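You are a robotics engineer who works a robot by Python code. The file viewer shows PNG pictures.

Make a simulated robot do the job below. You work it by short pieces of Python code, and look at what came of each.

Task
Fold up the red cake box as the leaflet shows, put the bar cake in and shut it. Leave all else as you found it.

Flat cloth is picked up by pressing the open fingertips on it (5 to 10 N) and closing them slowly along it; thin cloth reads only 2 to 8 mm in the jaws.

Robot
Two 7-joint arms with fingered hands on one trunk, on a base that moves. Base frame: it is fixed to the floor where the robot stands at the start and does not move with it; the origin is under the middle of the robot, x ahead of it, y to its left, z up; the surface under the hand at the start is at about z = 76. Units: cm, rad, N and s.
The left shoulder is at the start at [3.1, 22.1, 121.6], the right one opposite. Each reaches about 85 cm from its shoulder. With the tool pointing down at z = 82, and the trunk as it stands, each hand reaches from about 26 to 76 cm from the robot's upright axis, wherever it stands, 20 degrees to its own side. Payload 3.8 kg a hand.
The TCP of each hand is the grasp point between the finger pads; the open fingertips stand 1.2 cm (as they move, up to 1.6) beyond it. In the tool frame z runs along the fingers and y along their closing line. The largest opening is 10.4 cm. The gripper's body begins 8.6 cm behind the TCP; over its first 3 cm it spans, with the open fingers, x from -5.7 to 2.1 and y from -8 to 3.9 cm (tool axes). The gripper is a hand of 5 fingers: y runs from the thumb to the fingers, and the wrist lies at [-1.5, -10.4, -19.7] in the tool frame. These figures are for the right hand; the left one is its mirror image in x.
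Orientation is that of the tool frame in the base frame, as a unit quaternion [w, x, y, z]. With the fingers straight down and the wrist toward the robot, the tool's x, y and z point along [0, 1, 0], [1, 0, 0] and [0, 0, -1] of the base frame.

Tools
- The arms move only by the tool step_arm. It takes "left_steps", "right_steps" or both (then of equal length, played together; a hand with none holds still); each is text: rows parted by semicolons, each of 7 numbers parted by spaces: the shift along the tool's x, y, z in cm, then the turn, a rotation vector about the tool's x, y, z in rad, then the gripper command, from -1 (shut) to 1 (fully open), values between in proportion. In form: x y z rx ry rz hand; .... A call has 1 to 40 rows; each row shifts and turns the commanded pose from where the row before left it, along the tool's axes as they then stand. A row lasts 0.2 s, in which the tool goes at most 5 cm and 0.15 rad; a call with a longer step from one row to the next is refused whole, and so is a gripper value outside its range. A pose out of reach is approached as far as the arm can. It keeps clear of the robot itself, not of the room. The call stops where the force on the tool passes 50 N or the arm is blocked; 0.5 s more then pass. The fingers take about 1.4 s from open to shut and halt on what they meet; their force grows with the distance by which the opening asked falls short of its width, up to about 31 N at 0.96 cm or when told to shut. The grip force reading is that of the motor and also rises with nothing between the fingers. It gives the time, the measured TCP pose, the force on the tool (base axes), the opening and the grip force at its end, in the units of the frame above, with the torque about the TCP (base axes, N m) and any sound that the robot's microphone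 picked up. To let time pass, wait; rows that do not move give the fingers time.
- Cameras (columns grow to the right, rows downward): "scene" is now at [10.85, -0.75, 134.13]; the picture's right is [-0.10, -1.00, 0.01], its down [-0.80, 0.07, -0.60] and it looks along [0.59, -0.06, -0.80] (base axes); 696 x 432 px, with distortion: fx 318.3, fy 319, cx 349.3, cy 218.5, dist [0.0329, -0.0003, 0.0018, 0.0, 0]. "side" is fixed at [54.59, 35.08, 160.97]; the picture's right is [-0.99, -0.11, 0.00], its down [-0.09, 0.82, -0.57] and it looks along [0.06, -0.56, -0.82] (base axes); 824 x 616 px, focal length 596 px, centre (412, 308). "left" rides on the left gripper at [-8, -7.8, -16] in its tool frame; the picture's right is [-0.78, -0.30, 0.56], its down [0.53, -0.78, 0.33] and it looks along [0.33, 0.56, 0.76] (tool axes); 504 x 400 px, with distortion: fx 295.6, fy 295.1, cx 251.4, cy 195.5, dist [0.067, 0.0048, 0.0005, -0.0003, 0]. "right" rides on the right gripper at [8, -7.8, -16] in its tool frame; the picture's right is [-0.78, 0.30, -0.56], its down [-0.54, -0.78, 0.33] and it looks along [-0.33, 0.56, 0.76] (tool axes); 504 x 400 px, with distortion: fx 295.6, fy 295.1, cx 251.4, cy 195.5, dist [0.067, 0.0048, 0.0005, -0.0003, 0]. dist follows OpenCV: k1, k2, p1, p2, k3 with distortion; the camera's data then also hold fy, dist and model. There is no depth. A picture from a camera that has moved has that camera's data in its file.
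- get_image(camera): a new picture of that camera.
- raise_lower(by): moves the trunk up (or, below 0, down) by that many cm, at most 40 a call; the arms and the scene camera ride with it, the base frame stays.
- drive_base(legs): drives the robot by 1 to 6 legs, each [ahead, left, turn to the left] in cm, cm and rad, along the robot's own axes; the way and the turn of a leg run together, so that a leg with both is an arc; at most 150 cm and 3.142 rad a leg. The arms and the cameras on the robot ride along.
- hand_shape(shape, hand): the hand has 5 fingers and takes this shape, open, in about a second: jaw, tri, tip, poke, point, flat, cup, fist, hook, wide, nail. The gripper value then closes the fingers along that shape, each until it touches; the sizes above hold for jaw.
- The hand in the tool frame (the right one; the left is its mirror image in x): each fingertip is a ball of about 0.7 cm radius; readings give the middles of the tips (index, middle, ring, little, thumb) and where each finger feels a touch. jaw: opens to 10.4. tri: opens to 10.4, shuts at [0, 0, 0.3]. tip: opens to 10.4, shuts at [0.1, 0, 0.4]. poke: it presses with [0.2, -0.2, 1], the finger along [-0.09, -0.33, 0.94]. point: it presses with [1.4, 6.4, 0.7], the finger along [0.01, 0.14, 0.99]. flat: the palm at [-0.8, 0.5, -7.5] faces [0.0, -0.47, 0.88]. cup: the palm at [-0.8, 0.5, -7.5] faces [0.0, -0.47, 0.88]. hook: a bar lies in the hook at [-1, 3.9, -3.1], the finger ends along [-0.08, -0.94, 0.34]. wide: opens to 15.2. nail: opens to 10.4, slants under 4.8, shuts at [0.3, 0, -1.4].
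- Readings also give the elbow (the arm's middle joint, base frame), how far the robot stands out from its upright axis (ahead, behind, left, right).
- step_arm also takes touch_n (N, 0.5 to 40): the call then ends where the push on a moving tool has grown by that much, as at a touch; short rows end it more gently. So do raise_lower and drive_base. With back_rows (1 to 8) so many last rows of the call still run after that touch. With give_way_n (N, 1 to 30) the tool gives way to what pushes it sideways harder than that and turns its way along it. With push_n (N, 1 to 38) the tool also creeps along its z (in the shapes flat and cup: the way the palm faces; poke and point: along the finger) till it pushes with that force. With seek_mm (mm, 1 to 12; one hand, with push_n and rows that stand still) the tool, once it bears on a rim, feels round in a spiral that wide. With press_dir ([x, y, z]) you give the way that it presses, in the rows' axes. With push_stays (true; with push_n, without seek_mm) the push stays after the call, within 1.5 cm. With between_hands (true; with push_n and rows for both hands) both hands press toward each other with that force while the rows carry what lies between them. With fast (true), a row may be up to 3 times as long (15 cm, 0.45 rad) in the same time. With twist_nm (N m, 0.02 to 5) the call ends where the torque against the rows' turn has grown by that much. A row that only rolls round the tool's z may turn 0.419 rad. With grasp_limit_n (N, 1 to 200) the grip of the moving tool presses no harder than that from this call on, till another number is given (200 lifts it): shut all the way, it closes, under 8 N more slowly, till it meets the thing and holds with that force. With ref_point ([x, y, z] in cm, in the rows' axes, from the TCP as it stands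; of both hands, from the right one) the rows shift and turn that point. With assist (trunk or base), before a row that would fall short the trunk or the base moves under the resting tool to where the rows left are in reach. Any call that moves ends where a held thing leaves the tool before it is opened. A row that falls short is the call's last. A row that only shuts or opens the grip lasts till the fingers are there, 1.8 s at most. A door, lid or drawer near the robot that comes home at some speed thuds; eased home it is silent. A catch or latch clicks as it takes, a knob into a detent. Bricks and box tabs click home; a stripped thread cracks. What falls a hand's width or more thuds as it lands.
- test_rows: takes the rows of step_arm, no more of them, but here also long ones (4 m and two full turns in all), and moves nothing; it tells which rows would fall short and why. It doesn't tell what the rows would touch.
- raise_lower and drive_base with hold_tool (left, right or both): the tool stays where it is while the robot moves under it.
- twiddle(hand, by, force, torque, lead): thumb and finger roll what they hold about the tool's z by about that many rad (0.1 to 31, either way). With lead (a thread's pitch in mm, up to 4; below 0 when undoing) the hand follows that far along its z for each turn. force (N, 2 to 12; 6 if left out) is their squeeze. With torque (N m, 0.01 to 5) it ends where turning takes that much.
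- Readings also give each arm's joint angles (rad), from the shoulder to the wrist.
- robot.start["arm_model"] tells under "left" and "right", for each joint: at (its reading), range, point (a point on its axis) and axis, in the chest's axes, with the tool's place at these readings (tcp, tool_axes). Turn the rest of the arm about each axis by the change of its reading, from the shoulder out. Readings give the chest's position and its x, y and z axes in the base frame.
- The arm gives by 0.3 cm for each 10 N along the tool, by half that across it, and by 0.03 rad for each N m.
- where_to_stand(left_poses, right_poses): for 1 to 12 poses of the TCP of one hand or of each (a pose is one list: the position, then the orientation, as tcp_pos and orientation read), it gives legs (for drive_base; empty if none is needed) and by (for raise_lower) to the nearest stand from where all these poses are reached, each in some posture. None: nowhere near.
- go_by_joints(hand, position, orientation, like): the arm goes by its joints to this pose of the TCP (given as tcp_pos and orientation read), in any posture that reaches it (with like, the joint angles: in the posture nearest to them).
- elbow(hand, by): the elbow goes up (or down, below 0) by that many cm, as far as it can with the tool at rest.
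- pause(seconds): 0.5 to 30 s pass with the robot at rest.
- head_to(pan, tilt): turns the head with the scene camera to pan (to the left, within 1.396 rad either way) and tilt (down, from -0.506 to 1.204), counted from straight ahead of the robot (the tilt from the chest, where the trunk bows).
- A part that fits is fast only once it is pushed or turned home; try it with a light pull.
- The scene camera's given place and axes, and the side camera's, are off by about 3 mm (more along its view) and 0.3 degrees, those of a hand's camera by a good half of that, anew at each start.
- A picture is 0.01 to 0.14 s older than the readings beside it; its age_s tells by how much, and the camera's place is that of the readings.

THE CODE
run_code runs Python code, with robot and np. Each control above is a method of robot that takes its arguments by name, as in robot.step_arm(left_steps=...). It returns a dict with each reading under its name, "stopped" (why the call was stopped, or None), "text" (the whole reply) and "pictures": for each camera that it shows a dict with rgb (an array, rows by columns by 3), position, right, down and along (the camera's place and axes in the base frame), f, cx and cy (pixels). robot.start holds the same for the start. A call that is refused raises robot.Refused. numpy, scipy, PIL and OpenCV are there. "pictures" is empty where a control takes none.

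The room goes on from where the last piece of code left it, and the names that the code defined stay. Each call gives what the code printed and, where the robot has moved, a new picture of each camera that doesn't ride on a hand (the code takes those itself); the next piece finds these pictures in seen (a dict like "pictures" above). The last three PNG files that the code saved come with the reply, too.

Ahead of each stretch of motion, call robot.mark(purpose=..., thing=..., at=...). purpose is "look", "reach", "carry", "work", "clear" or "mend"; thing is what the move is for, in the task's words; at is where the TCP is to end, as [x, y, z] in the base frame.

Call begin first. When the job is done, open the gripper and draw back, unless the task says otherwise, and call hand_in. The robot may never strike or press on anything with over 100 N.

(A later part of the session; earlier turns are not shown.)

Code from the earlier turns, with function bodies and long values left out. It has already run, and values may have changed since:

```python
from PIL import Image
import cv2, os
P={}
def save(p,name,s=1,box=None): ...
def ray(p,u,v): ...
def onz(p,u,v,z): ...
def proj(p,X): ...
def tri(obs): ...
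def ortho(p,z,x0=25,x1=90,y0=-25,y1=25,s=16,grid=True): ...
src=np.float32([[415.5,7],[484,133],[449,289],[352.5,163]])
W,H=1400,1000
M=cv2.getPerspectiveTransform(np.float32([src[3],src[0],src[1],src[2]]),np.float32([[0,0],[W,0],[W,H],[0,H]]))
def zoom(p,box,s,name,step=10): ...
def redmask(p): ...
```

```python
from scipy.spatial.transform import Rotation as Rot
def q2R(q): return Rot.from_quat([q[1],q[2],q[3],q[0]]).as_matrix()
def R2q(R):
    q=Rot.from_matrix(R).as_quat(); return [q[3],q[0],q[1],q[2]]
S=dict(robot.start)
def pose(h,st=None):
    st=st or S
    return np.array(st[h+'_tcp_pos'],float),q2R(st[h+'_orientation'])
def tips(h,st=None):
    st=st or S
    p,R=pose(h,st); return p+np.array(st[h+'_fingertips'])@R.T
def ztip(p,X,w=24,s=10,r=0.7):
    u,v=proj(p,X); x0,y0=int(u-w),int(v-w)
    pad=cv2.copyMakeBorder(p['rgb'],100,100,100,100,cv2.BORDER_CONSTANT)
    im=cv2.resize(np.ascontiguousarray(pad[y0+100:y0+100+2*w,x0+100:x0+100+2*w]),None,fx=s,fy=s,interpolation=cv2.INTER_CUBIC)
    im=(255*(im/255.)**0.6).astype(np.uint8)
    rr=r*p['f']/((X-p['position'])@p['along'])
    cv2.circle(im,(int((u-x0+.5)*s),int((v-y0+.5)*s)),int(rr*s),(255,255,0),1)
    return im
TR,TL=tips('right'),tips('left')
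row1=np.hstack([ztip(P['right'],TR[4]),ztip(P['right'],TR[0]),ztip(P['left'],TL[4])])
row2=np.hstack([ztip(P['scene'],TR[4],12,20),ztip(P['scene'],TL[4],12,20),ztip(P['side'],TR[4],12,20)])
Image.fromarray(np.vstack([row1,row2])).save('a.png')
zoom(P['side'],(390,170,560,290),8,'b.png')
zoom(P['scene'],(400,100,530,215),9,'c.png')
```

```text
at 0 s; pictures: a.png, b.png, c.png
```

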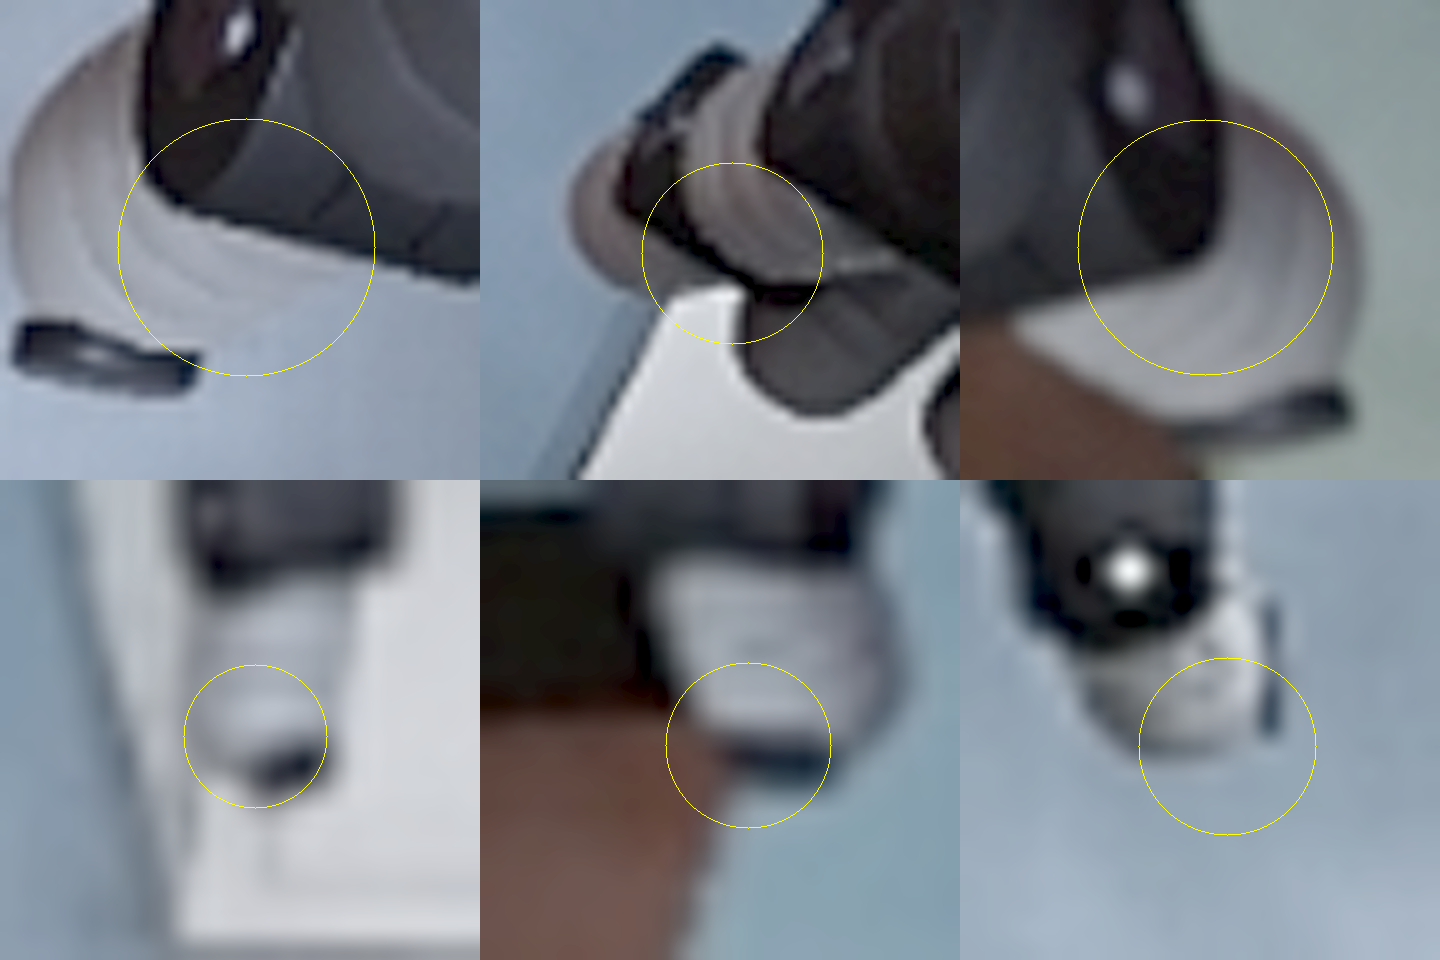

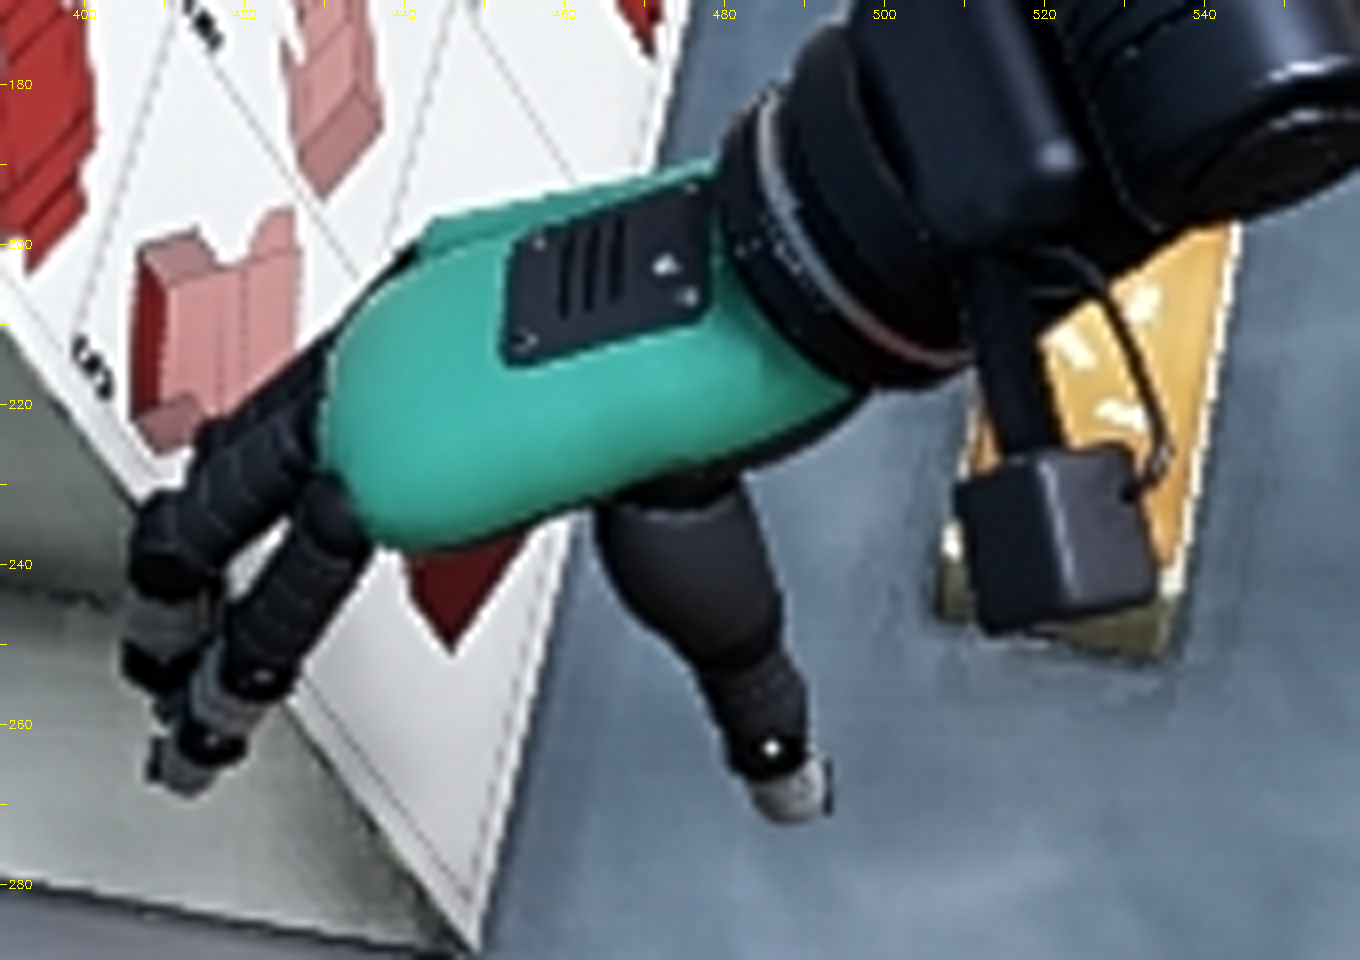

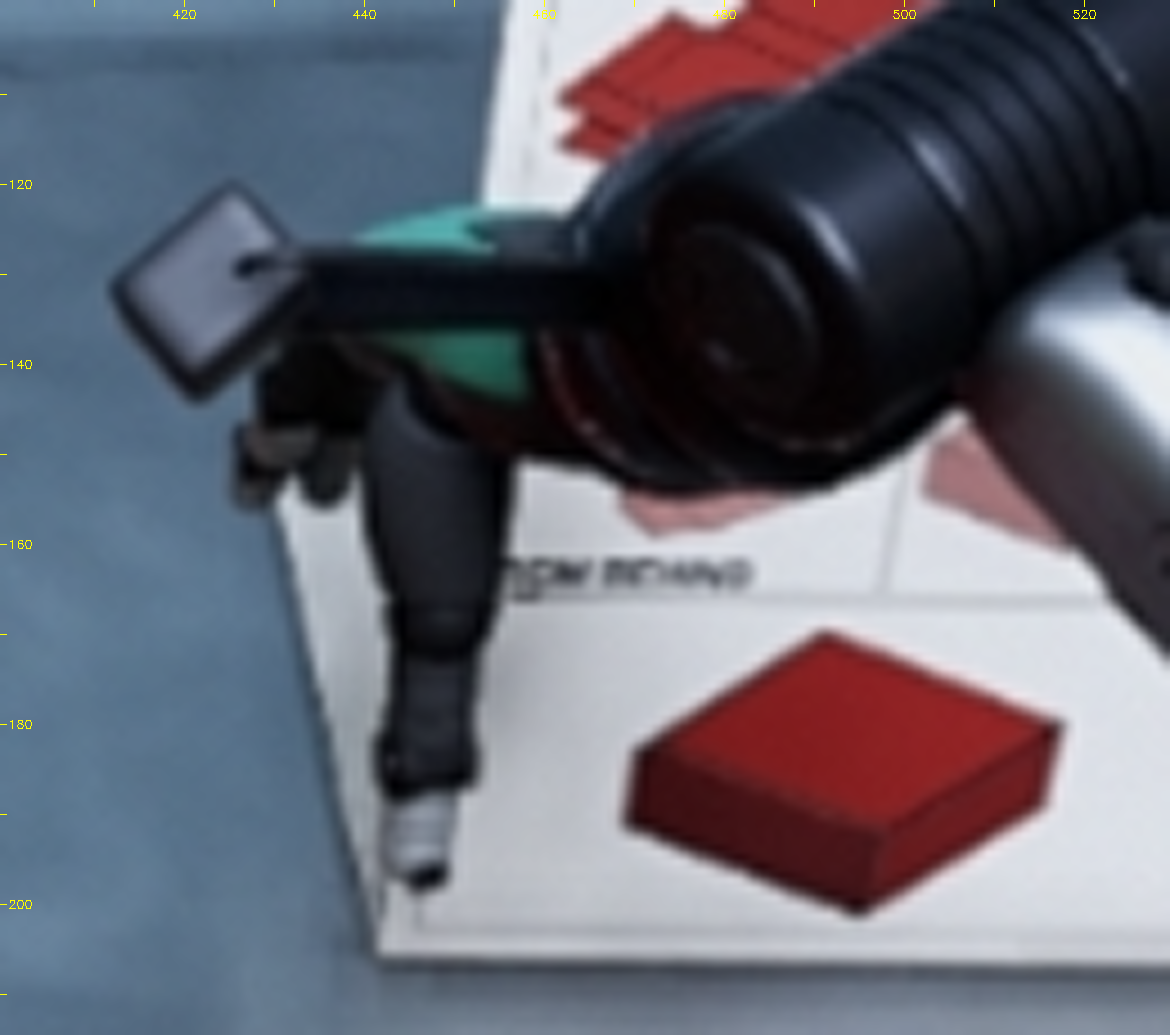

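```python
from scipy.optimize import least_squares
from scipy.ndimage import map_coordinates
G0=dict(cx=57.5,cy=0.0,yaw=-0.02,z=76.0, l=8.5,w=9.7,hs=6.1,xsb=8.35,xsf=-8.4,le=5.7,e0=0.3,e1=4.8,e2=6.0,ec=1.8,
        wf=9.7,hf=6.3,wi=9.2,hi=6.3,hb=6.1,wb=9.6,wl=9.3,ll=16.5,hl=5.3,f0=6.3,f1=13.6,f2=15.7,
        sL=0.02,sR=0.02,eL=0,eR=0,aF=0.02,aI=0,aB=0.03,aL=0,fL=0,fR=0)
def Rx(a): return Rot.from_rotvec([a,0,0]).as_matrix()
def Ry(a): return Rot.from_rotvec([0,a,0]).as_matrix()
def Rz(a): return Rot.from_rotvec([0,0,a]).as_matrix()
def panels(g):
    R0=Rz(g['yaw']);o=np.array([g['cx'],g['cy'],g['z']]);out={}
    def put(n,o,R,pts): out[n]=o+np.array([[a,b,0] for a,b in pts])@R.T
    l,w=g['l'],g['w']
    put('base',o,R0,[(-l,-w),(l,-w),(l,w),(-l,w)])
    for s,k in((1,'L'),(-1,'R')):
        os_=o+R0@[0,s*w,0];Rs=R0@Rx(s*g['s'+k])
        put('side'+k,os_,Rs,[(g['xsb'],0),(g['xsb'],s*g['hs']),(g['xsf'],s*g['hs']),(g['xsf'],0)])
        oe=os_+Rs@[g['xsf'],0,0];Re=Rs@Ry(g['e'+k])
        put('ear'+k,oe,Re,[(0,s*g['e0']),(-g['le'],s*g['e0']),(-g['le'],s*g['e1']),(-g['le']+g['ec'],s*g['e2']),(0,s*g['e2'])])
    of=o+R0@[-l,0,0];Rf=R0@Ry(g['aF'])
    put('front',of,Rf,[(0,g['wf']),(-g['hf'],g['wf']),(-g['hf'],-g['wf']),(0,-g['wf'])])
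    oi=of+Rf@[-g['hf'],0,0];Ri=Rf@Ry(g['aI'])
    put('inner',oi,Ri,[(0,g['wi']),(-g['hi'],g['wi']),(-g['hi'],-g['wi']),(0,-g['wi'])])
    ob=o+R0@[l,0,0];Rb=R0@Ry(-g['aB'])
    put('back',ob,Rb,[(0,g['wb']),(g['hb'],g['wb']),(g['hb'],-g['wb']),(0,-g['wb'])])
    ol=ob+Rb@[g['hb'],0,0];Rl=Rb@Ry(-g['aL'])
    put('lid',ol,Rl,[(0,g['wl']),(g['ll'],g['wl']),(g['ll'],-g['wl']),(0,-g['wl'])])
    for s,k in((1,'L'),(-1,'R')):
        o2=ol+Rl@[0,s*g['wl'],0];R2=Rl@Rx(s*g['f'+k])
        put('flap'+k,o2,R2,[(0.6,0),(1.2,s*1.7),(2.6,s*3.2),(g['f0'],s*g['hl']),(g['f1'],s*g['hl']),(g['f2'],0)])
    return out
EDG=[('side'+k,i) for k in 'LR' for i in (0,1)]+[('ear'+k,i) for k in 'LR' for i in (1,2,3)]+[('inner',0),('inner',2),('inner',1),('back',0),('back',2),('lid',1)]+[('flap'+k,i) for k in 'LR' for i in (3,4)]
def cam_adj(p,d):
    q=dict(p);R=Rot.from_rotvec(d[3:]).as_matrix()
    B=np.array([p['right'],p['down'],p['along']]).T
    U,_,Vt=np.linalg.svd(B);B=U@Vt
    q['position']=p['position']+B@d[:3];B2=B@R
    q['right'],q['down'],q['along']=B2.T
    return q
def edge_obs(p,g,edges,rng=5):
    pn=panels(g);m=redmask(p);obs=[]
    for n,i in edges:
        V=pn[n];A,B=V[i],V[(i+1)%len(V)];c=proj(p,V.mean(0))
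        ts=np.linspace(0.15,0.85,8) if (n,i)!=('inner',1) else np.linspace(0.37,0.63,8)
        for t in ts:
            X=A+t*(B-A);uv=proj(p,X);d=proj(p,X+0.01*(B-A))-uv;d/=np.linalg.norm(d);nn=np.array([-d[1],d[0]])
            if nn@(uv-c)<0: nn=-nn
            ss=np.arange(-rng,rng+.01,0.1);pts=uv+ss[:,None]*nn
            if pts.min()<1 or pts[:,0].max()>m.shape[1]-2 or pts[:,1].max()>m.shape[0]-2: continue
            val=map_coordinates(m,[pts[:,1],pts[:,0]],order=1)
            a,b=val[:8].mean(),val[-8:].mean()
            if a<70 or b>15: continue
            k=np.argmax(val<(a+b)/2)
            obs.append((n,i,t,pts[k],nn))
    return obs
cams=['scene','side','left','right']
sig={'scene':[.3,.3,.5,.005,.005,.005],'side':[.3,.3,.5,.005,.005,.005],'left':[.2,.2,.3,.003,.003,.003],'right':[.2,.2,.3,.003,.003,.003]}
keys=[k for k in G0 if k not in('l','w','e0','wf','hf','hb','wl','f0')]
g=dict(G0);D={c:np.zeros(6) for c in cams}
for it,rng in enumerate((12,7,4,4)):
    OB={c:edge_obs(cam_adj(P[c],D[c]),g,EDG,rng if c in('left','right') else max(4,rng*.6)) for c in cams}
    def res(x):
        gg=dict(g);gg.update(zip(keys,x[:len(keys)]));pn=panels(gg);r=[]
        for j,c in enumerate(cams):
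            d=x[len(keys)+6*j:][:6];p=cam_adj(P[c],d)
            X=np.array([pn[n][i]+t*(pn[n][(i+1)%len(pn[n])]-pn[n][i]) for n,i,t,_,_ in OB[c]])
            uv=proj(p,X);r+=list(((uv-np.array([o[3] for o in OB[c]]))*np.array([o[4] for o in OB[c]])).sum(1)/0.7)
            r+=list(d/sig[c])
        r+=[(gg[k]-G0[k])/(0.3 if k in('yaw','sL','sR','eL','eR','aF','aI','aB','aL','fL','fR') else 1.0) for k in keys]
        return np.array(r)
    x0=np.r_[[g[k] for k in keys],np.concatenate([D[c] for c in cams])]
    so=least_squares(res,x0,loss='soft_l1')
    g.update(zip(keys,so.x[:len(keys)]))
    for j,c in enumerate(cams):D[c]=so.x[len(keys)+6*j:][:6]
    print(it,so.cost,{c:len(OB[c]) for c in cams})
sd=np.sqrt(np.diag(np.linalg.inv(so.jac.T@so.jac)))
for k,s_ in zip(keys,sd):print(k,round(g[k],3),'+-',round(s_,3))
for c in cams:print(c,D[c].round(4))
for n,V in panels(g).items():print(n,V.round(2).tolist())
```

```text
0 26.25281902159702 {'scene': 160, 'side': 155, 'left': 57, 'right': 31}
1 18.93999838167769 {'scene': 160, 'side': 155, 'left': 60, 'right': 44}
2 18.285330114672636 {'scene': 160, 'side': 155, 'left': 61, 'right': 44}
3 18.366578875523565 {'scene': 160, 'side': 155, 'left': 61, 'right': 44}
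cx 57.19 +- 0.462
cy 0.542 +- 0.186
yaw -0.019 +- 0.002
z 76.264 +- 0.297
hs 5.972 +- 0.094
xsb 8.336 +- 0.401
xsf -8.511 +- 0.742
le 5.778 +- 0.741
e1 4.794 +- 0.096
e2 5.777 +- 0.093
ec 2.034 +- 0.1
wi 9.178 +- 0.061
hi 6.481 +- 0.438
wb 9.63 +- 0.059
ll 16.404 +- 0.424
hl 5.143 +- 0.089
f1 13.666 +- 0.422
f2 15.732 +- 0.434
sL 0.005 +- 0.019
sR 0.009 +- 0.018
eL -0.022 +- 0.025
eR -0.003 +- 0.02
aF 0.011 +- 0.034
aI -0.018 +- 0.068
aB -0.003 +- 0.028
aL -0.001 +- 0.038
fL -0.002 +- 0.028
fR 0.005 +- 0.025
scene [-0.2585  0.181   0.0222 -0.0019 -0.0023 -0.0048]
side [ 0.1285  0.1078  0.1485 -0.0075  0.002  -0.0008]
left [-0.0861 -0.0636  0.1006 -0.0005 -0.0007 -0.0009]
right [ 0.2881  0.0666  0.0722 -0.0014  0.0019  0.0009]
base [[48.51, -8.99, 76.26], [65.5, -9.32, 76.26], [65.87, 10.08, 76.26], [48.88, 10.4, 76.26]]
sideL [[65.71, 10.08, 76.26], [65.82, 16.05, 76.3], [48.98, 16.37, 76.3], [48.87, 10.4, 76.26]]
earL [[48.87, 10.7, 76.27], [43.1, 10.81, 76.14], [43.18, 15.31, 76.16], [45.23, 16.25, 76.21], [48.98, 16.18, 76.29]]
sideR [[65.34, -9.32, 76.26], [65.22, -15.29, 76.32], [48.38, -14.96, 76.32], [48.49, -8.99, 76.26]]
earR [[48.49, -9.29, 76.27], [42.71, -9.18, 76.25], [42.63, -13.68, 76.29], [44.64, -14.7, 76.3], [48.38, -14.77, 76.31]]
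front [[48.88, 10.4, 76.26], [42.58, 10.52, 76.33], [42.21, -8.87, 76.33], [48.51, -8.99, 76.26]]
inner [[42.57, 10.0, 76.33], [36.09, 10.12, 76.29], [35.74, -8.23, 76.29], [42.22, -8.35, 76.33]]
back [[65.87, 10.01, 76.26], [71.97, 9.89, 76.25], [71.6, -9.37, 76.25], [65.5, -9.25, 76.26]]
lid [[71.96, 9.56, 76.25], [88.37, 9.25, 76.17], [88.01, -9.35, 76.17], [71.61, -9.03, 76.25]]
flapL [[72.56, 9.55, 76.24], [73.2, 11.24, 76.24], [74.63, 12.71, 76.23], [78.36, 14.58, 76.21], [85.73, 14.44, 76.18], [87.69, 9.26, 76.18]]
flapR [[72.21, -9.05, 76.24], [72.78, -10.76, 76.25], [74.15, -12.28, 76.25], [77.81, -14.3, 76.24], [85.18, -14.44, 76.21], [87.34, -9.34, 76.18]]
at 0 s; pictures: none, as the robot has not moved
```

```python
C={c:cam_adj(P[c],D[c]) for c in cams}
for n,a,b in [('TL',(352.5,163),(461.5,61)),('TR',(415.5,7),(688,60)),('BR',(484,133),(628,208)),('BL',(449,289),(441.5,206))]:
    X,e=tri([(C['side'],*a),(C['scene'],*b)]);print(n,X.round(1),np.round(e,1))
print('stand back',onz(C['side'],344,271,76))
for n,uv in [('tbl FL',(172,319)),('tbl BL',(227,112))]: print(n,onz(C['scene'],*uv,76).round(1))
for n,uv in [('tbl BL',(106,604)),('tbl BR',(299,100)),('tbl FR',(576,123)),('F',(582,500))]: print(n,onz(C['side'],*uv,76).round(1))
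for n,uv in [('legL',(272,380)),('legR',(517,362))]: print(n,onz(C['scene'],*uv,0).round(1))
zoom(P['scene'],(490,215,610,280),10,'a.png')
zoom(P['side'],(560,330,824,616),4,'b.png')
im=(255*(P['scene']['rgb']/255.)**0.5).astype(np.uint8)
zoom(im,(150,280,696,432),2,'c.png',20)
```

```text
TL [ 70.1 -28.1 102.2] [0.5 0.4]
TR [ 65.7 -69.8 102.1] [0.  0.1]
BR [ 50.7 -68.2  76.5] [0.3 0.3]
BL [ 54.8 -26.5  76.4] [0.1 0.1]
stand back [ 73.86881946 -28.59310483  76.        ]
tbl FL [33.7 29.2 76. ]
tbl BL [95.4 27.7 76. ]
tbl BL [94.7 28.1 76. ]
tbl BR [ 92.5 -75.3  76. ]
tbl FR [ 30.9 -74.5  76. ]
F [33.3  7.7 76. ]
legL [36.5 25.3  0. ]
legR [ 34.6 -69.4   0. ]
at 0 s; pictures: a.png, b.png, c.png
```

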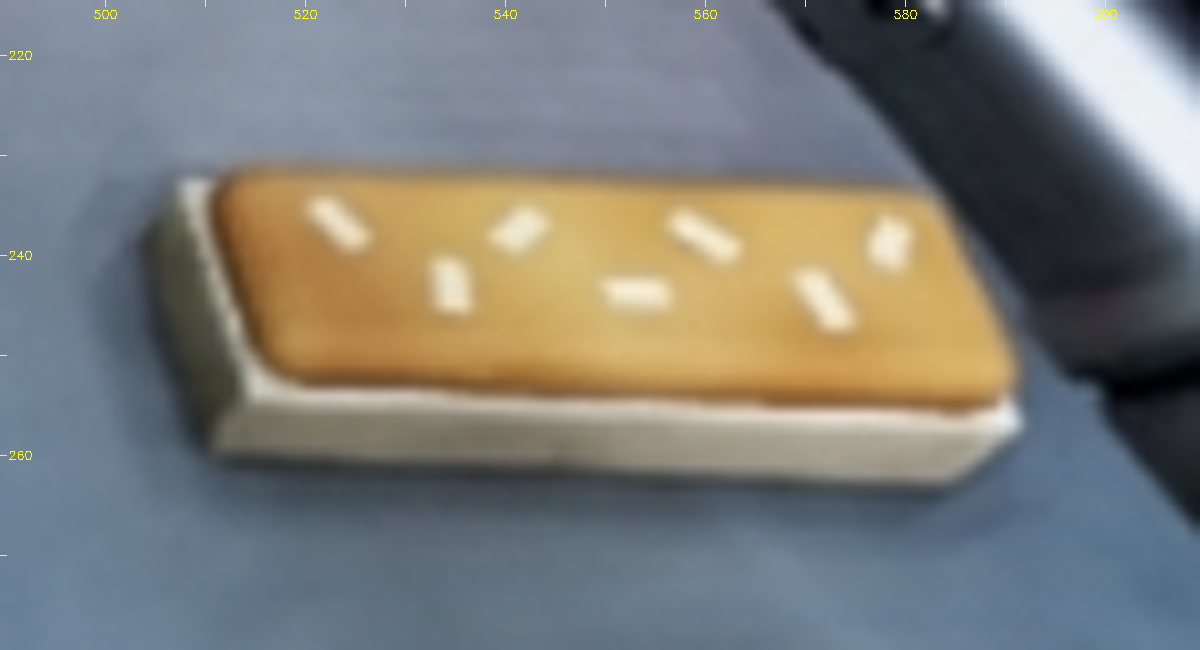

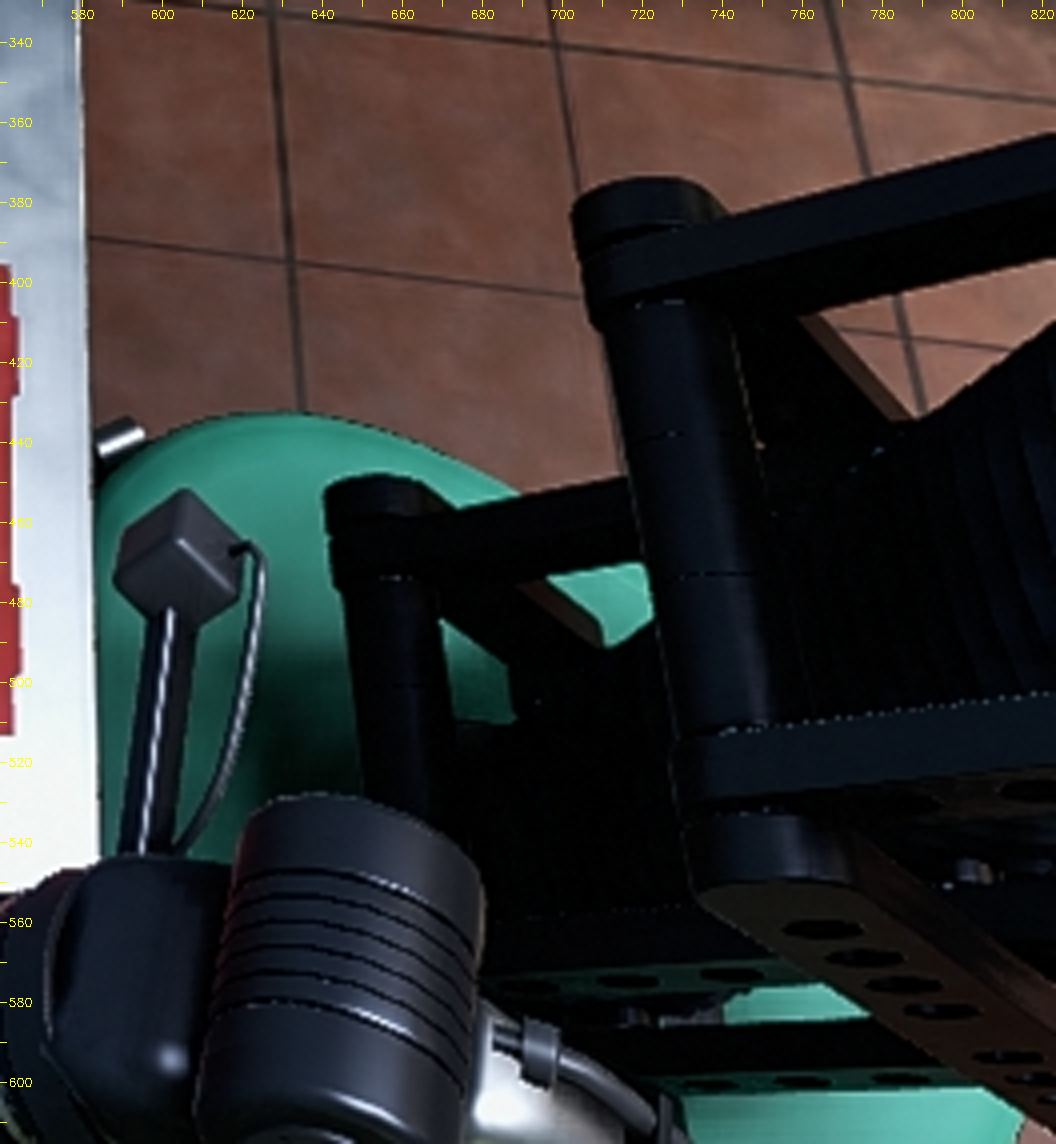

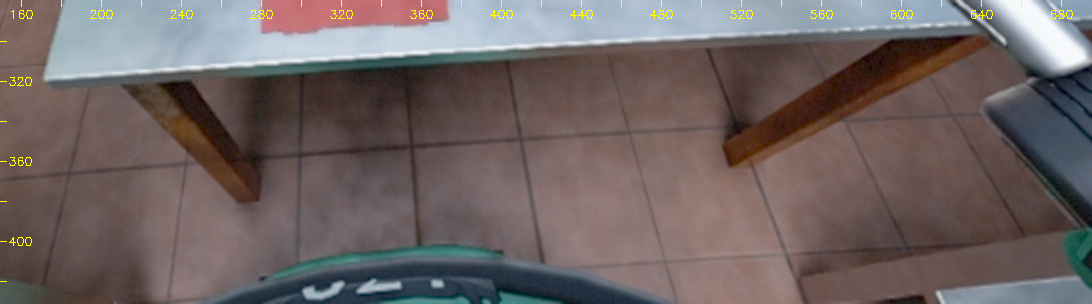

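```python
from scipy.spatial.transform import Slerp
d2r=np.pi/180
R0=np.array([[0,1,0],[1,0,0],[0,0,-1.]]).T
def RT(yaw,tilt=0,roll=0): return Rz(yaw*d2r)@Ry(-tilt*d2r)@Rx(roll*d2r)@R0
def gv(gap): return float(np.clip(gap/10.4*2-1,-1,1))
GR={'left':1.0,'right':1.0}
CMD={h:pose(h) for h in GR}
def ang(Ra,Rb): return np.linalg.norm(Rot.from_matrix(Ra.T@Rb).as_rotvec())
def slerp(Ra,Rb,t): return Ra@Rot.from_rotvec(t*Rot.from_matrix(Ra.T@Rb).as_rotvec()).as_matrix()
def dense(W,v=3.5,w=0.12,smooth=0,nmin=1):
    # W: {hand:[(p,R,g),...]} with equal numbers of waypoints, start included
    hs=list(W);out={h:[] for h in hs}
    vs=np.broadcast_to(v,(len(W[hs[0]])-1,))
    for k in range(len(W[hs[0]])-1):
        n=max([nmin]+[int(np.ceil(max(np.linalg.norm(W[h][k+1][0]-W[h][k][0])/vs[k],ang(W[h][k][1],W[h][k+1][1])/w,abs(W[h][k+1][2]-W[h][k][2])/0.3)-1e-6)) for h in hs])
        for h in hs:
            a,b=W[h][k],W[h][k+1]
            for i in range(1,n+1):
                t=i/n;out[h].append((a[0]+t*(b[0]-a[0]),slerp(a[1],b[1],t),a[2]+t*(b[2]-a[2])))
    for _ in range(smooth):
        for h in hs:
            L=[W[h][0]]+out[h]
            out[h]=[((L[i-1][0]+2*L[i][0]+L[i+1][0])/4,L[i][1],L[i][2]) for i in range(1,len(L)-1)]+[L[-1]]
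    return out
def torows(start,L):
    p,R=start[:2];rows=[]
    for q,Q,g_ in L:
        rows.append(' '.join('%.4f'%x for x in [*(R.T@(q-p)),*Rot.from_matrix(R.T@Q).as_rotvec(),g_]));p,R=q,Q
    return ';'.join(rows)
def upd(r):
    global LAST
    LAST=r
    S.update({k:v for k,v in r.items() if k!='pictures'})
def rep(hs=('left','right')):
    print('t',S['time_s'],'stopped:',S['stopped'],{k:v for k,v in LAST.items() if 'sound' in k or 'hear' in k or 'touch' in k})
    for h in hs:
        T=tips(h);print(' ',h,'tcp',S[h+'_tcp_pos'],'F',S[h+'_ft_force'],'gap',S[h+'_finger_gap'],S[h+'_gripper_force'],'thumb',T[4].round(2),'index',T[0].round(2))
def prep(left,right,sync):
    W={}
    for h,L in(('left',left),('right',right)):
        if L is None: continue
        st=pose(h) if (sync is True or (sync and h in sync)) else CMD[h]
        cur=(st[0],st[1],GR[h]);W[h]=[cur]
        for wp in L:
            wp=list(wp)+[None]*(3-len(wp))
            cur=(np.array(wp[0],float) if wp[0] is not None else cur[0],wp[1] if wp[1] is not None else cur[1],wp[2] if wp[2] is not None else cur[2]);W[h].append(cur)
    return W
def go(left=None,right=None,v=3.5,w=0.12,smooth=0,sync=True,test=False,hold=0,quiet=False,**kw):
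    W=prep(left,right,sync);Dn=dense(W,v,w,smooth)
    for h in Dn: Dn[h]+= [Dn[h][-1]]*hold
    a={h+'_steps':torows(W[h][0],Dn[h]) for h in W}
    if test:
        r=robot.test_rows(**a);print(len(next(iter(Dn.values()))),'rows:',r['text']);return r
    r=robot.step_arm(**a,**kw);upd(r)
    for h in W:
        GR[h]=Dn[h][-1][2]
        CMD[h]=pose(h) if r['stopped'] or 'push_n' in kw or 'give_way_n' in kw else Dn[h][-1][:2]
    if not quiet: rep()
    return r
def pic(c):
    p=robot.get_image(camera=c)['pictures'][c];return cam_adj(p,D[c])
RLw=RT(-70,20);RRh=RT(45,15)
go(left=[([54,16,81],RLw,gv(2.5))],right=[([54,-6,81],RRh,gv(0.3))],test=True)
go(left=[([54,16,76],RLw,gv(2.5)),([54,4,81],)],right=[([54,-6,81],RRh,gv(0.3)),([54,-6,76],)],test=True)
```

```text
11 rows: every row is in reach
left fingertips at the last pose, as now bent (base frame): [[55.3, 10.6, 82.8], [57.0, 11.0, 82.7], [58.5, 11.7, 83.2], [59.6, 13.0, 84.8], [52.1, 21.2, 78.9]]
right fingertips at the last pose, as now bent (base frame): [[57.6, -1.4, 82.2], [58.9, -2.5, 82.1], [60.0, -3.8, 82.5], [60.6, -5.4, 84.3], [50.0, -9.9, 79.3]]
15 rows: every row is in reach
left fingertips at the last pose, as now bent (base frame): [[55.3, -1.4, 82.8], [56.9, -1.0, 82.8], [58.5, -0.3, 83.2], [59.6, 1.1, 84.9], [52.1, 9.2, 78.9]]
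right fingertips at the last pose, as now bent (base frame): [[57.6, -1.4, 77.2], [58.9, -2.5, 77.1], [60.0, -3.8, 77.5], [60.6, -5.4, 79.3], [50.0, -9.9, 74.3]]
at 0 s; pictures: scene, side
```

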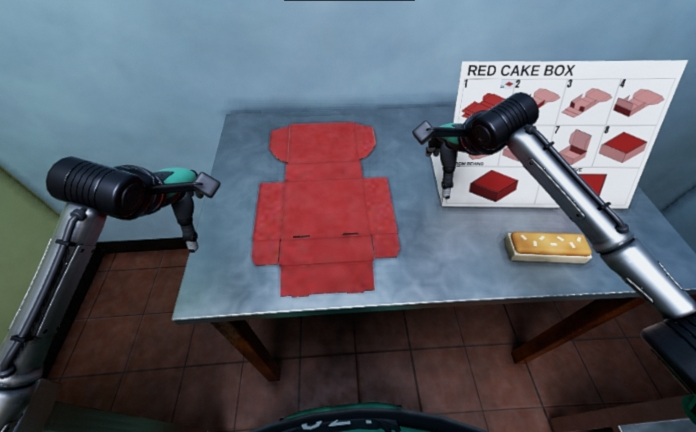

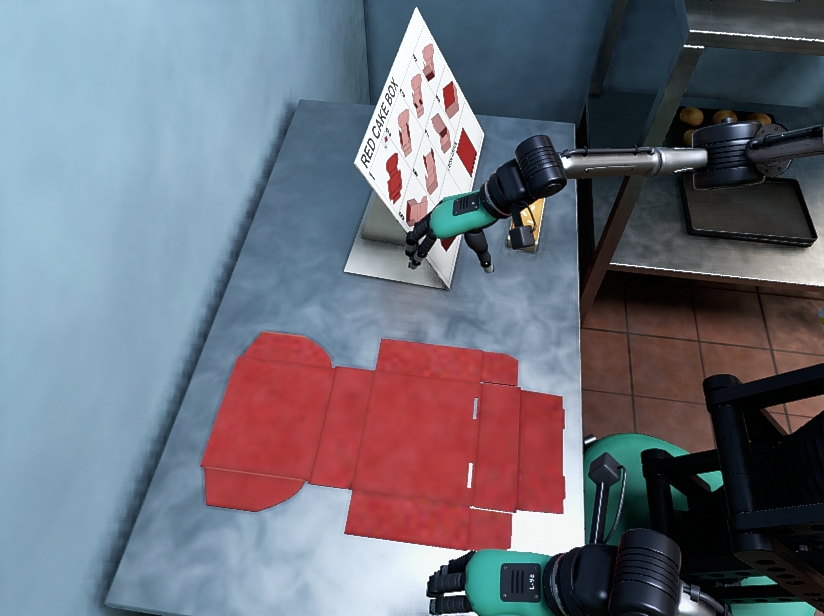

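```python
robot.mark(purpose='reach',thing='left side wall of the red cake box (right hand holds the floor panel)',at=[54,16,80.5])
upd(robot.hand_shape(shape='nail',hand='left'));upd(robot.hand_shape(shape='nail',hand='right'))
print(LAST['text'])
r=go(left=[([54,16,80.5],RLw,gv(2.5))],right=[([54,-6,80],RRh,gv(0.3))],hold=1)
print(r['text'])
Q={c:pic(c) for c in cams}
save(Q['left'],'l.png',2);save(Q['right'],'r.png',2)
zoom(Q['scene'],(435,55,696,215),5,'s.png',50)
```

```text
time_s: 1.8
left_tcp_pos: [46.85, 22.66, 88.12]
left_orientation: [0.0, 0.707, 0.707, 0.0]
left_ft_force: [0.6, -0.8, 0.9]
left_torque: [-0.02, 0.02, -0.03]
left_finger_gap: 10.4
left_gripper_force: 0.0
left_shape: nail
left_fingertips: [[-0.02, 5.86, 0.21], [0.9, -0.36, -4.73], [2.44, -0.68, -5.48], [3.53, -0.75, -6.2], [0.04, -6.02, 0.22]]
left_joint angles: [0.141, 0.469, -0.164, 2.105, 0.291, -1.433, 0.367]
left_elbow: [8.09, 34.82, 95.48]
right_tcp_pos: [54.85, -23.33, 87.83]
right_orientation: [-0.001, 0.707, 0.707, 0.0]
right_ft_force: [-0.3, 0.3, -0.7]
right_torque: [0.01, -0.01, 0.01]
right_finger_gap: 10.34
right_gripper_force: 0.1
right_shape: nail
right_fingertips: [[0.02, 5.85, 0.32], [-0.94, -0.35, -4.28], [-2.51, -0.72, -5.0], [-3.64, -0.9, -5.57], [0.03, -5.92, 0.19]]
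right_joint angles: [0.487, 0.63, -0.442, 1.782, 0.452, -1.288, 0.499]
right_elbow: [15.32, -38.64, 100.12]
trunk travel left (down, up): [-29.0, 16.6]
robot x, y, heading: [-0.08, -0.22, -0.001]
stands out: [61.6, 31.6, 42.0, 46.1]
chest position: [-0.9, 0.03, 121.88]
chest axes: [[0.9972, 0.0, -0.0744], [0.0, 1.0, 0.0], [0.0744, 0.0, 0.9972]]
head pan, tilt: [-0.098, 0.859]
t 4.8 stopped: None {}
  left tcp [53.84, 16.0, 80.58] F [0.6, -0.7, 0.0] gap 2.77 3.6 thumb [52.78 18.33 81.38] index [54.13 14.7  82.55]
  right tcp [54.09, -5.9, 80.12] F [-0.5, 0.5, 0.4] gap 2.79 0.0 thumb [52.37 -7.26 81.12] index [55.08 -4.6  81.96]
time_s: 4.8
left_tcp_pos: [53.84, 16.0, 80.58]
left_orientation: [0.17, 0.97, 0.171, 0.032]
left_ft_force: [0.6, -0.7, 0.0]
left_torque: [-0.04, 0.02, -0.01]
left_finger_gap: 2.77
left_gripper_force: 3.6
left_shape: nail
left_fingertips: [[-0.16, 1.91, -1.4], [0.9, -0.36, -4.73], [2.44, -0.68, -5.48], [3.69, -0.78, -6.11], [-0.19, -2.13, -1.62]]
left_joint angles: [0.508, 0.454, -0.311, 1.225, 1.477, -1.178, -1.323]
left_elbow: [16.84, 34.2, 98.37]
right_tcp_pos: [54.09, -5.9, 80.12]
right_orientation: [0.052, 0.382, 0.915, 0.118]
right_ft_force: [-0.5, 0.5, 0.4]
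right_torque: [-0.01, -0.01, -0.03]
right_finger_gap: 2.79
right_gripper_force: 0.0
right_shape: nail
right_fingertips: [[0.22, 2.03, -1.37], [-0.96, -0.38, -4.74], [-2.57, -0.72, -5.53], [-3.6, -0.72, -6.24], [0.24, -1.85, -1.53]]
right_joint angles: [0.511, 0.513, -0.73, 1.55, 0.874, -0.688, -0.278]
right_elbow: [16.44, -34.82, 98.4]
left joints allow a turn about the tool's z of: [1.222, -4.189]
right joints allow a turn about the tool's z of: [1.571, -2.094]
trunk travel left (down, up): [-29.0, 16.6]
robot x, y, heading: [-0.08, -0.22, -0.001]
stands out: [59.5, 31.6, 40.8, 42.7]
chest position: [-0.92, 0.03, 121.89]
chest axes: [[0.9972, 0.0, -0.0742], [0.0, 1.0, 0.0], [0.0742, 0.0, 0.9972]]
head pan, tilt: [-0.098, 0.859]
at 6 s; pictures: scene, side, l.png, r.png, s.png
```

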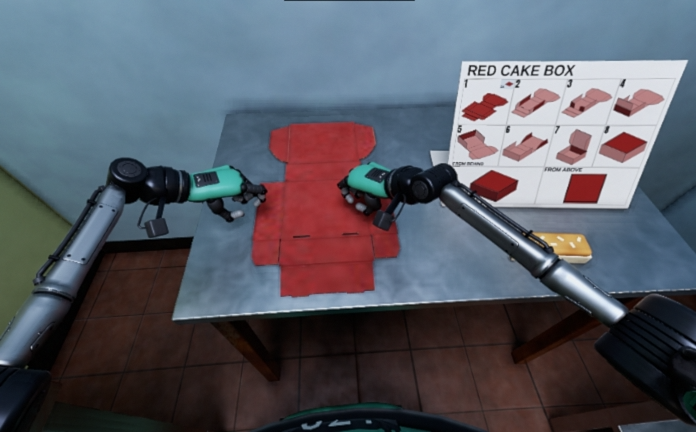

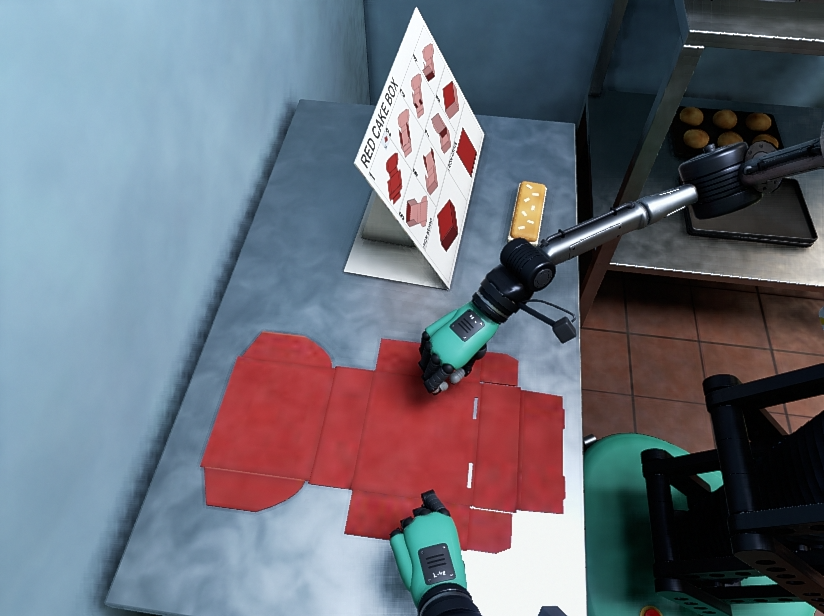

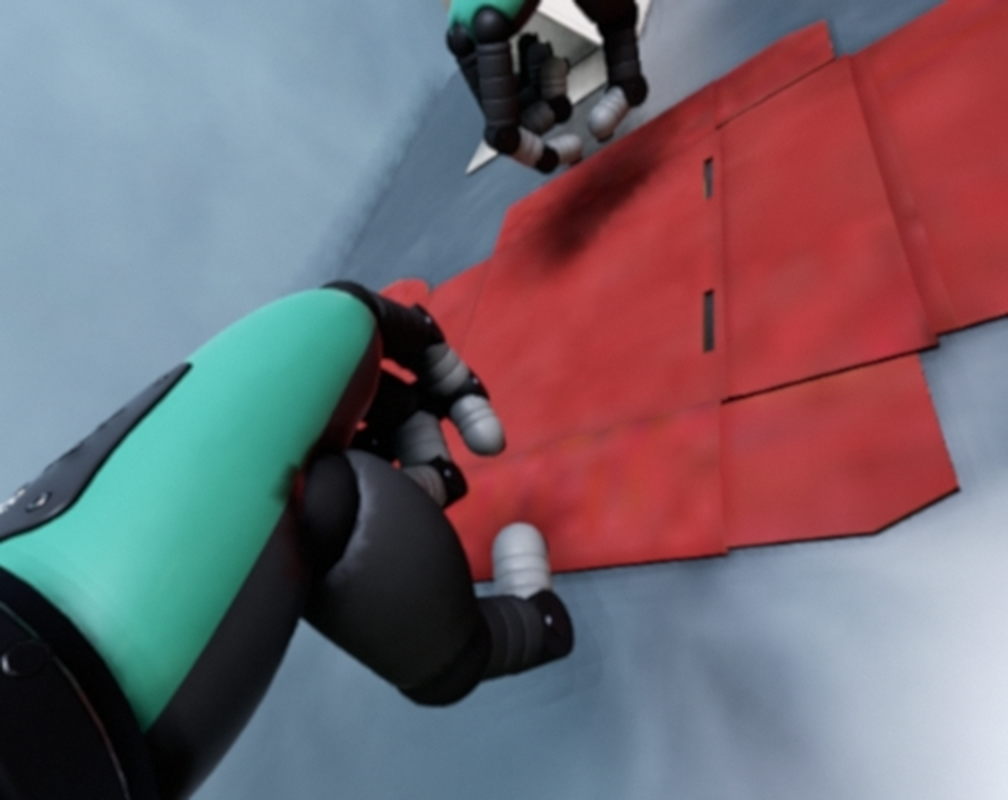

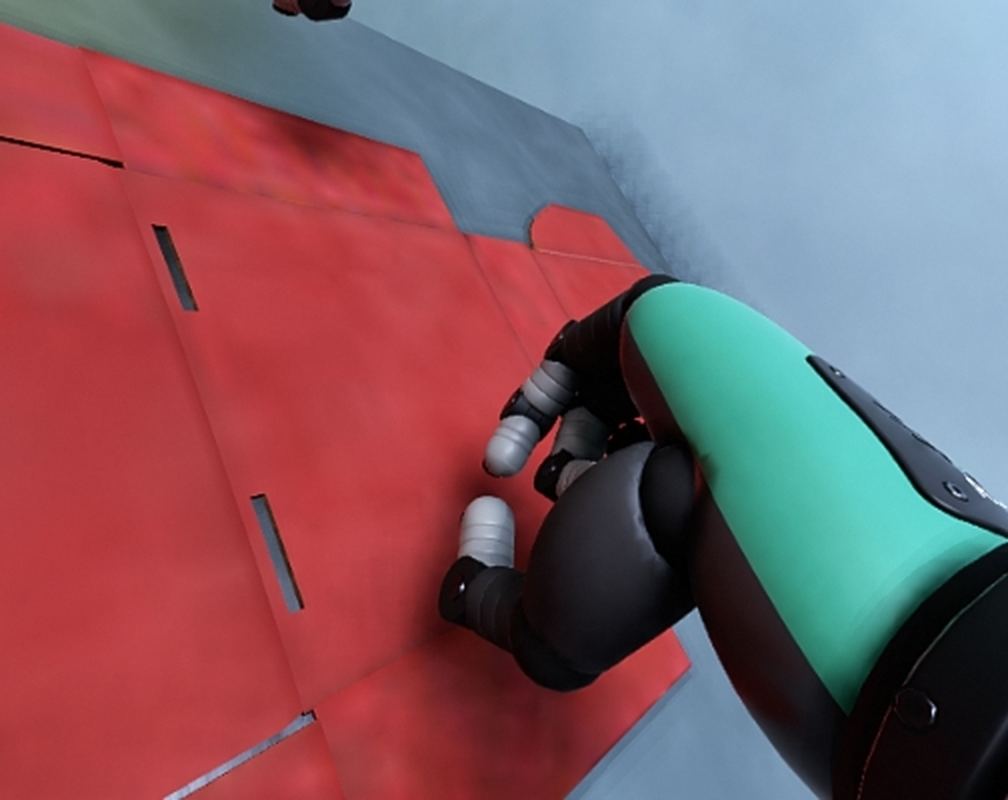

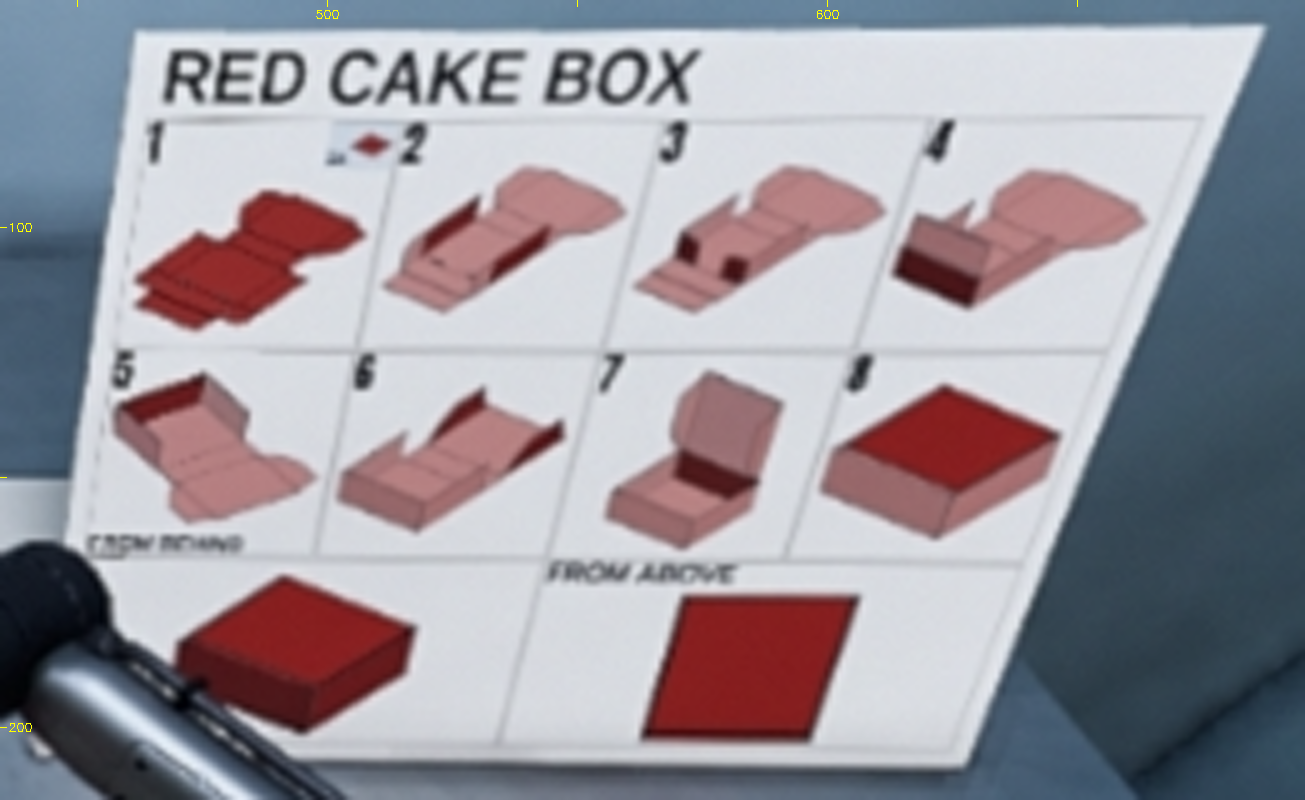

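```python
RAW={c:robot.get_image(camera=c)['pictures'][c] for c in cams}
for c in cams: print(c,RAW[c]['position'])
views=[(c,P[c]) for c in cams]+[(c,RAW[c]) for c in cams]
g_old=dict(g)
for k in('sL','sR','eL','eR','aF','aI','aB','aL','fL','fR'): g[k]=0
keys=['cx','cy','yaw','z','hs','xsb','xsf','le','e1','e2','ec','wi','hi','wb','ll','hl','f1','f2']
for it,rng in enumerate((12,7,4)):
    OB=[edge_obs(cam_adj(p,D[c]),g,EDG,rng if c in('left','right') else max(4,rng*.6)) for c,p in views]
    def res(x):
        gg=dict(g);gg.update(zip(keys,x[:len(keys)]));pn=panels(gg);r=[]
        for (c,p0),ob in zip(views,OB):
            d=x[len(keys)+6*cams.index(c):][:6];p=cam_adj(p0,d)
            X=np.array([pn[n][i]+t*(pn[n][(i+1)%len(pn[n])]-pn[n][i]) for n,i,t,_,_ in ob])
            uv=proj(p,X);r+=list(((uv-np.array([o[3] for o in ob]))*np.array([o[4] for o in ob])).sum(1)/0.7)
        for j,c in enumerate(cams): r+=list(x[len(keys)+6*j:][:6]/sig[c])
        r+=[(gg[k]-G0[k])/1.0 for k in keys]
        return np.array(r)
    x0=np.r_[[g[k] for k in keys],np.concatenate([D[c] for c in cams])]
    so=least_squares(res,x0,loss='soft_l1')
    g.update(zip(keys,so.x[:len(keys)]))
    for j,c in enumerate(cams):D[c]=so.x[len(keys)+6*j:][:6]
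    print(it,so.cost,[len(o) for o in OB])
print({k:round(g[k],3) for k in keys})
for c in cams:print(c,D[c].round(4))
Q={c:cam_adj(RAW[c],D[c]) for c in cams}
def overlay(p,g,s=2,box=None,names=None,pts=None,gam=1):
    rgb=p['rgb'];box=box or (0,0,rgb.shape[1],rgb.shape[0])
    if gam!=1: rgb=(255*(rgb/255.)**gam).astype(np.uint8)
    im=zoom(rgb,box,s,None,10 if s>3 else 25)
    f=lambda X:tuple(((proj(p,X)-box[:2]+0.5)*s).round().astype(int).tolist())
    if g:
      for n,V in panels(g).items():
        if names and n not in names: continue
        for i in range(len(V)):
            A,B=V[i],V[(i+1)%len(V)]
            for t in np.linspace(0,1,max(2,int(np.linalg.norm(B-A)*1.5))):
                X=A+t*(B-A);d=X-p['position']
                if d@p['along']>0.4*np.linalg.norm(d): cv2.circle(im,f(X),1,(0,255,0),-1)
    for X in (pts if pts is not None else []):
        cv2.circle(im,f(X),int(s*0.7*p['f']/max(1,(X-p['position'])@p['along'])),(255,255,0),1)
    return im
def sv(im,n): Image.fromarray(im).save(n)
sv(np.hstack([overlay(Q['left'],g,2,pts=tips('left')[[0,4]]),overlay(Q['right'],g,2)]),'a.png')
sv(overlay(Q['left'],None,10,(215,0,335,100),gam=0.6),'b.png')
sv(overlay(Q['scene'],None,12,(180,160,280,235),gam=0.6,pts=tips('left')[[0,4]]),'c.png')
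for n,V in panels(g).items():print(n,V.round(2).tolist())
```

```text
scene [ 10.86  -0.75 134.13]
side [ 54.59  35.08 160.97]
left [41.96 25.   92.79]
right [40.11 -8.36 93.31]
0 64.95724061949122 [160, 160, 59, 43, 132, 150, 74, 50]
1 41.529929598883896 [160, 155, 60, 43, 131, 150, 77, 51]
2 39.20332585150517 [160, 155, 61, 44, 131, 150, 78, 51]
{'cx': np.float64(57.098), 'cy': np.float64(0.618), 'yaw': np.float64(-0.014), 'z': np.float64(76.281), 'hs': np.float64(5.957), 'xsb': np.float64(8.359), 'xsf': np.float64(-8.491), 'le': np.float64(5.79), 'e1': np.float64(4.771), 'e2': np.float64(5.758), 'ec': np.float64(1.992), 'wi': np.float64(9.182), 'hi': np.float64(6.455), 'wb': np.float64(9.622), 'll': np.float64(16.356), 'hl': np.float64(5.134), 'f1': np.float64(13.623), 'f2': np.float64(15.672)}
scene [-0.1171  0.3012  0.0345 -0.0006 -0.005  -0.009 ]
side [ 0.4296  0.1027  0.1684 -0.0085 -0.0013 -0.0043]
left [ 0.0396  0.0216 -0.009  -0.0038 -0.0044 -0.0046]
right [ 0.2268  0.0305  0.1219  0.0024  0.001  -0.0028]
base [[48.46, -8.96, 76.28], [65.46, -9.2, 76.28], [65.73, 10.2, 76.28], [48.73, 10.43, 76.28]]
sideL [[65.59, 10.2, 76.28], [65.67, 16.16, 76.28], [48.82, 16.39, 76.28], [48.74, 10.43, 76.28]]
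earL [[48.75, 10.73, 76.28], [42.96, 10.81, 76.28], [43.02, 15.28, 76.28], [45.02, 16.24, 76.28], [48.82, 16.19, 76.28]]
sideR [[65.32, -9.2, 76.28], [65.24, -15.15, 76.28], [48.39, -14.92, 76.28], [48.47, -8.96, 76.28]]
earR [[48.47, -9.26, 76.28], [42.68, -9.18, 76.28], [42.62, -13.65, 76.28], [44.6, -14.67, 76.28], [48.39, -14.72, 76.28]]
front [[48.73, 10.43, 76.28], [42.43, 10.52, 76.28], [42.17, -8.88, 76.28], [48.46, -8.96, 76.28]]
inner [[42.43, 10.0, 76.28], [35.97, 10.09, 76.28], [35.72, -8.27, 76.28], [42.17, -8.36, 76.28]]
back [[65.73, 10.12, 76.28], [71.83, 10.04, 76.28], [71.56, -9.21, 76.28], [65.46, -9.12, 76.28]]
lid [[71.83, 9.71, 76.28], [88.18, 9.49, 76.28], [87.92, -9.11, 76.28], [71.57, -8.88, 76.28]]
flapL [[72.43, 9.71, 76.28], [73.05, 11.4, 76.28], [74.47, 12.88, 76.28], [78.2, 14.76, 76.28], [85.52, 14.66, 76.28], [87.5, 9.5, 76.28]]
flapR [[72.17, -8.89, 76.28], [72.74, -10.6, 76.28], [74.12, -12.12, 76.28], [77.8, -14.1, 76.28], [85.12, -14.21, 76.28], [87.24, -9.1, 76.28]]
at 6 s; pictures: b.png, c.png
```

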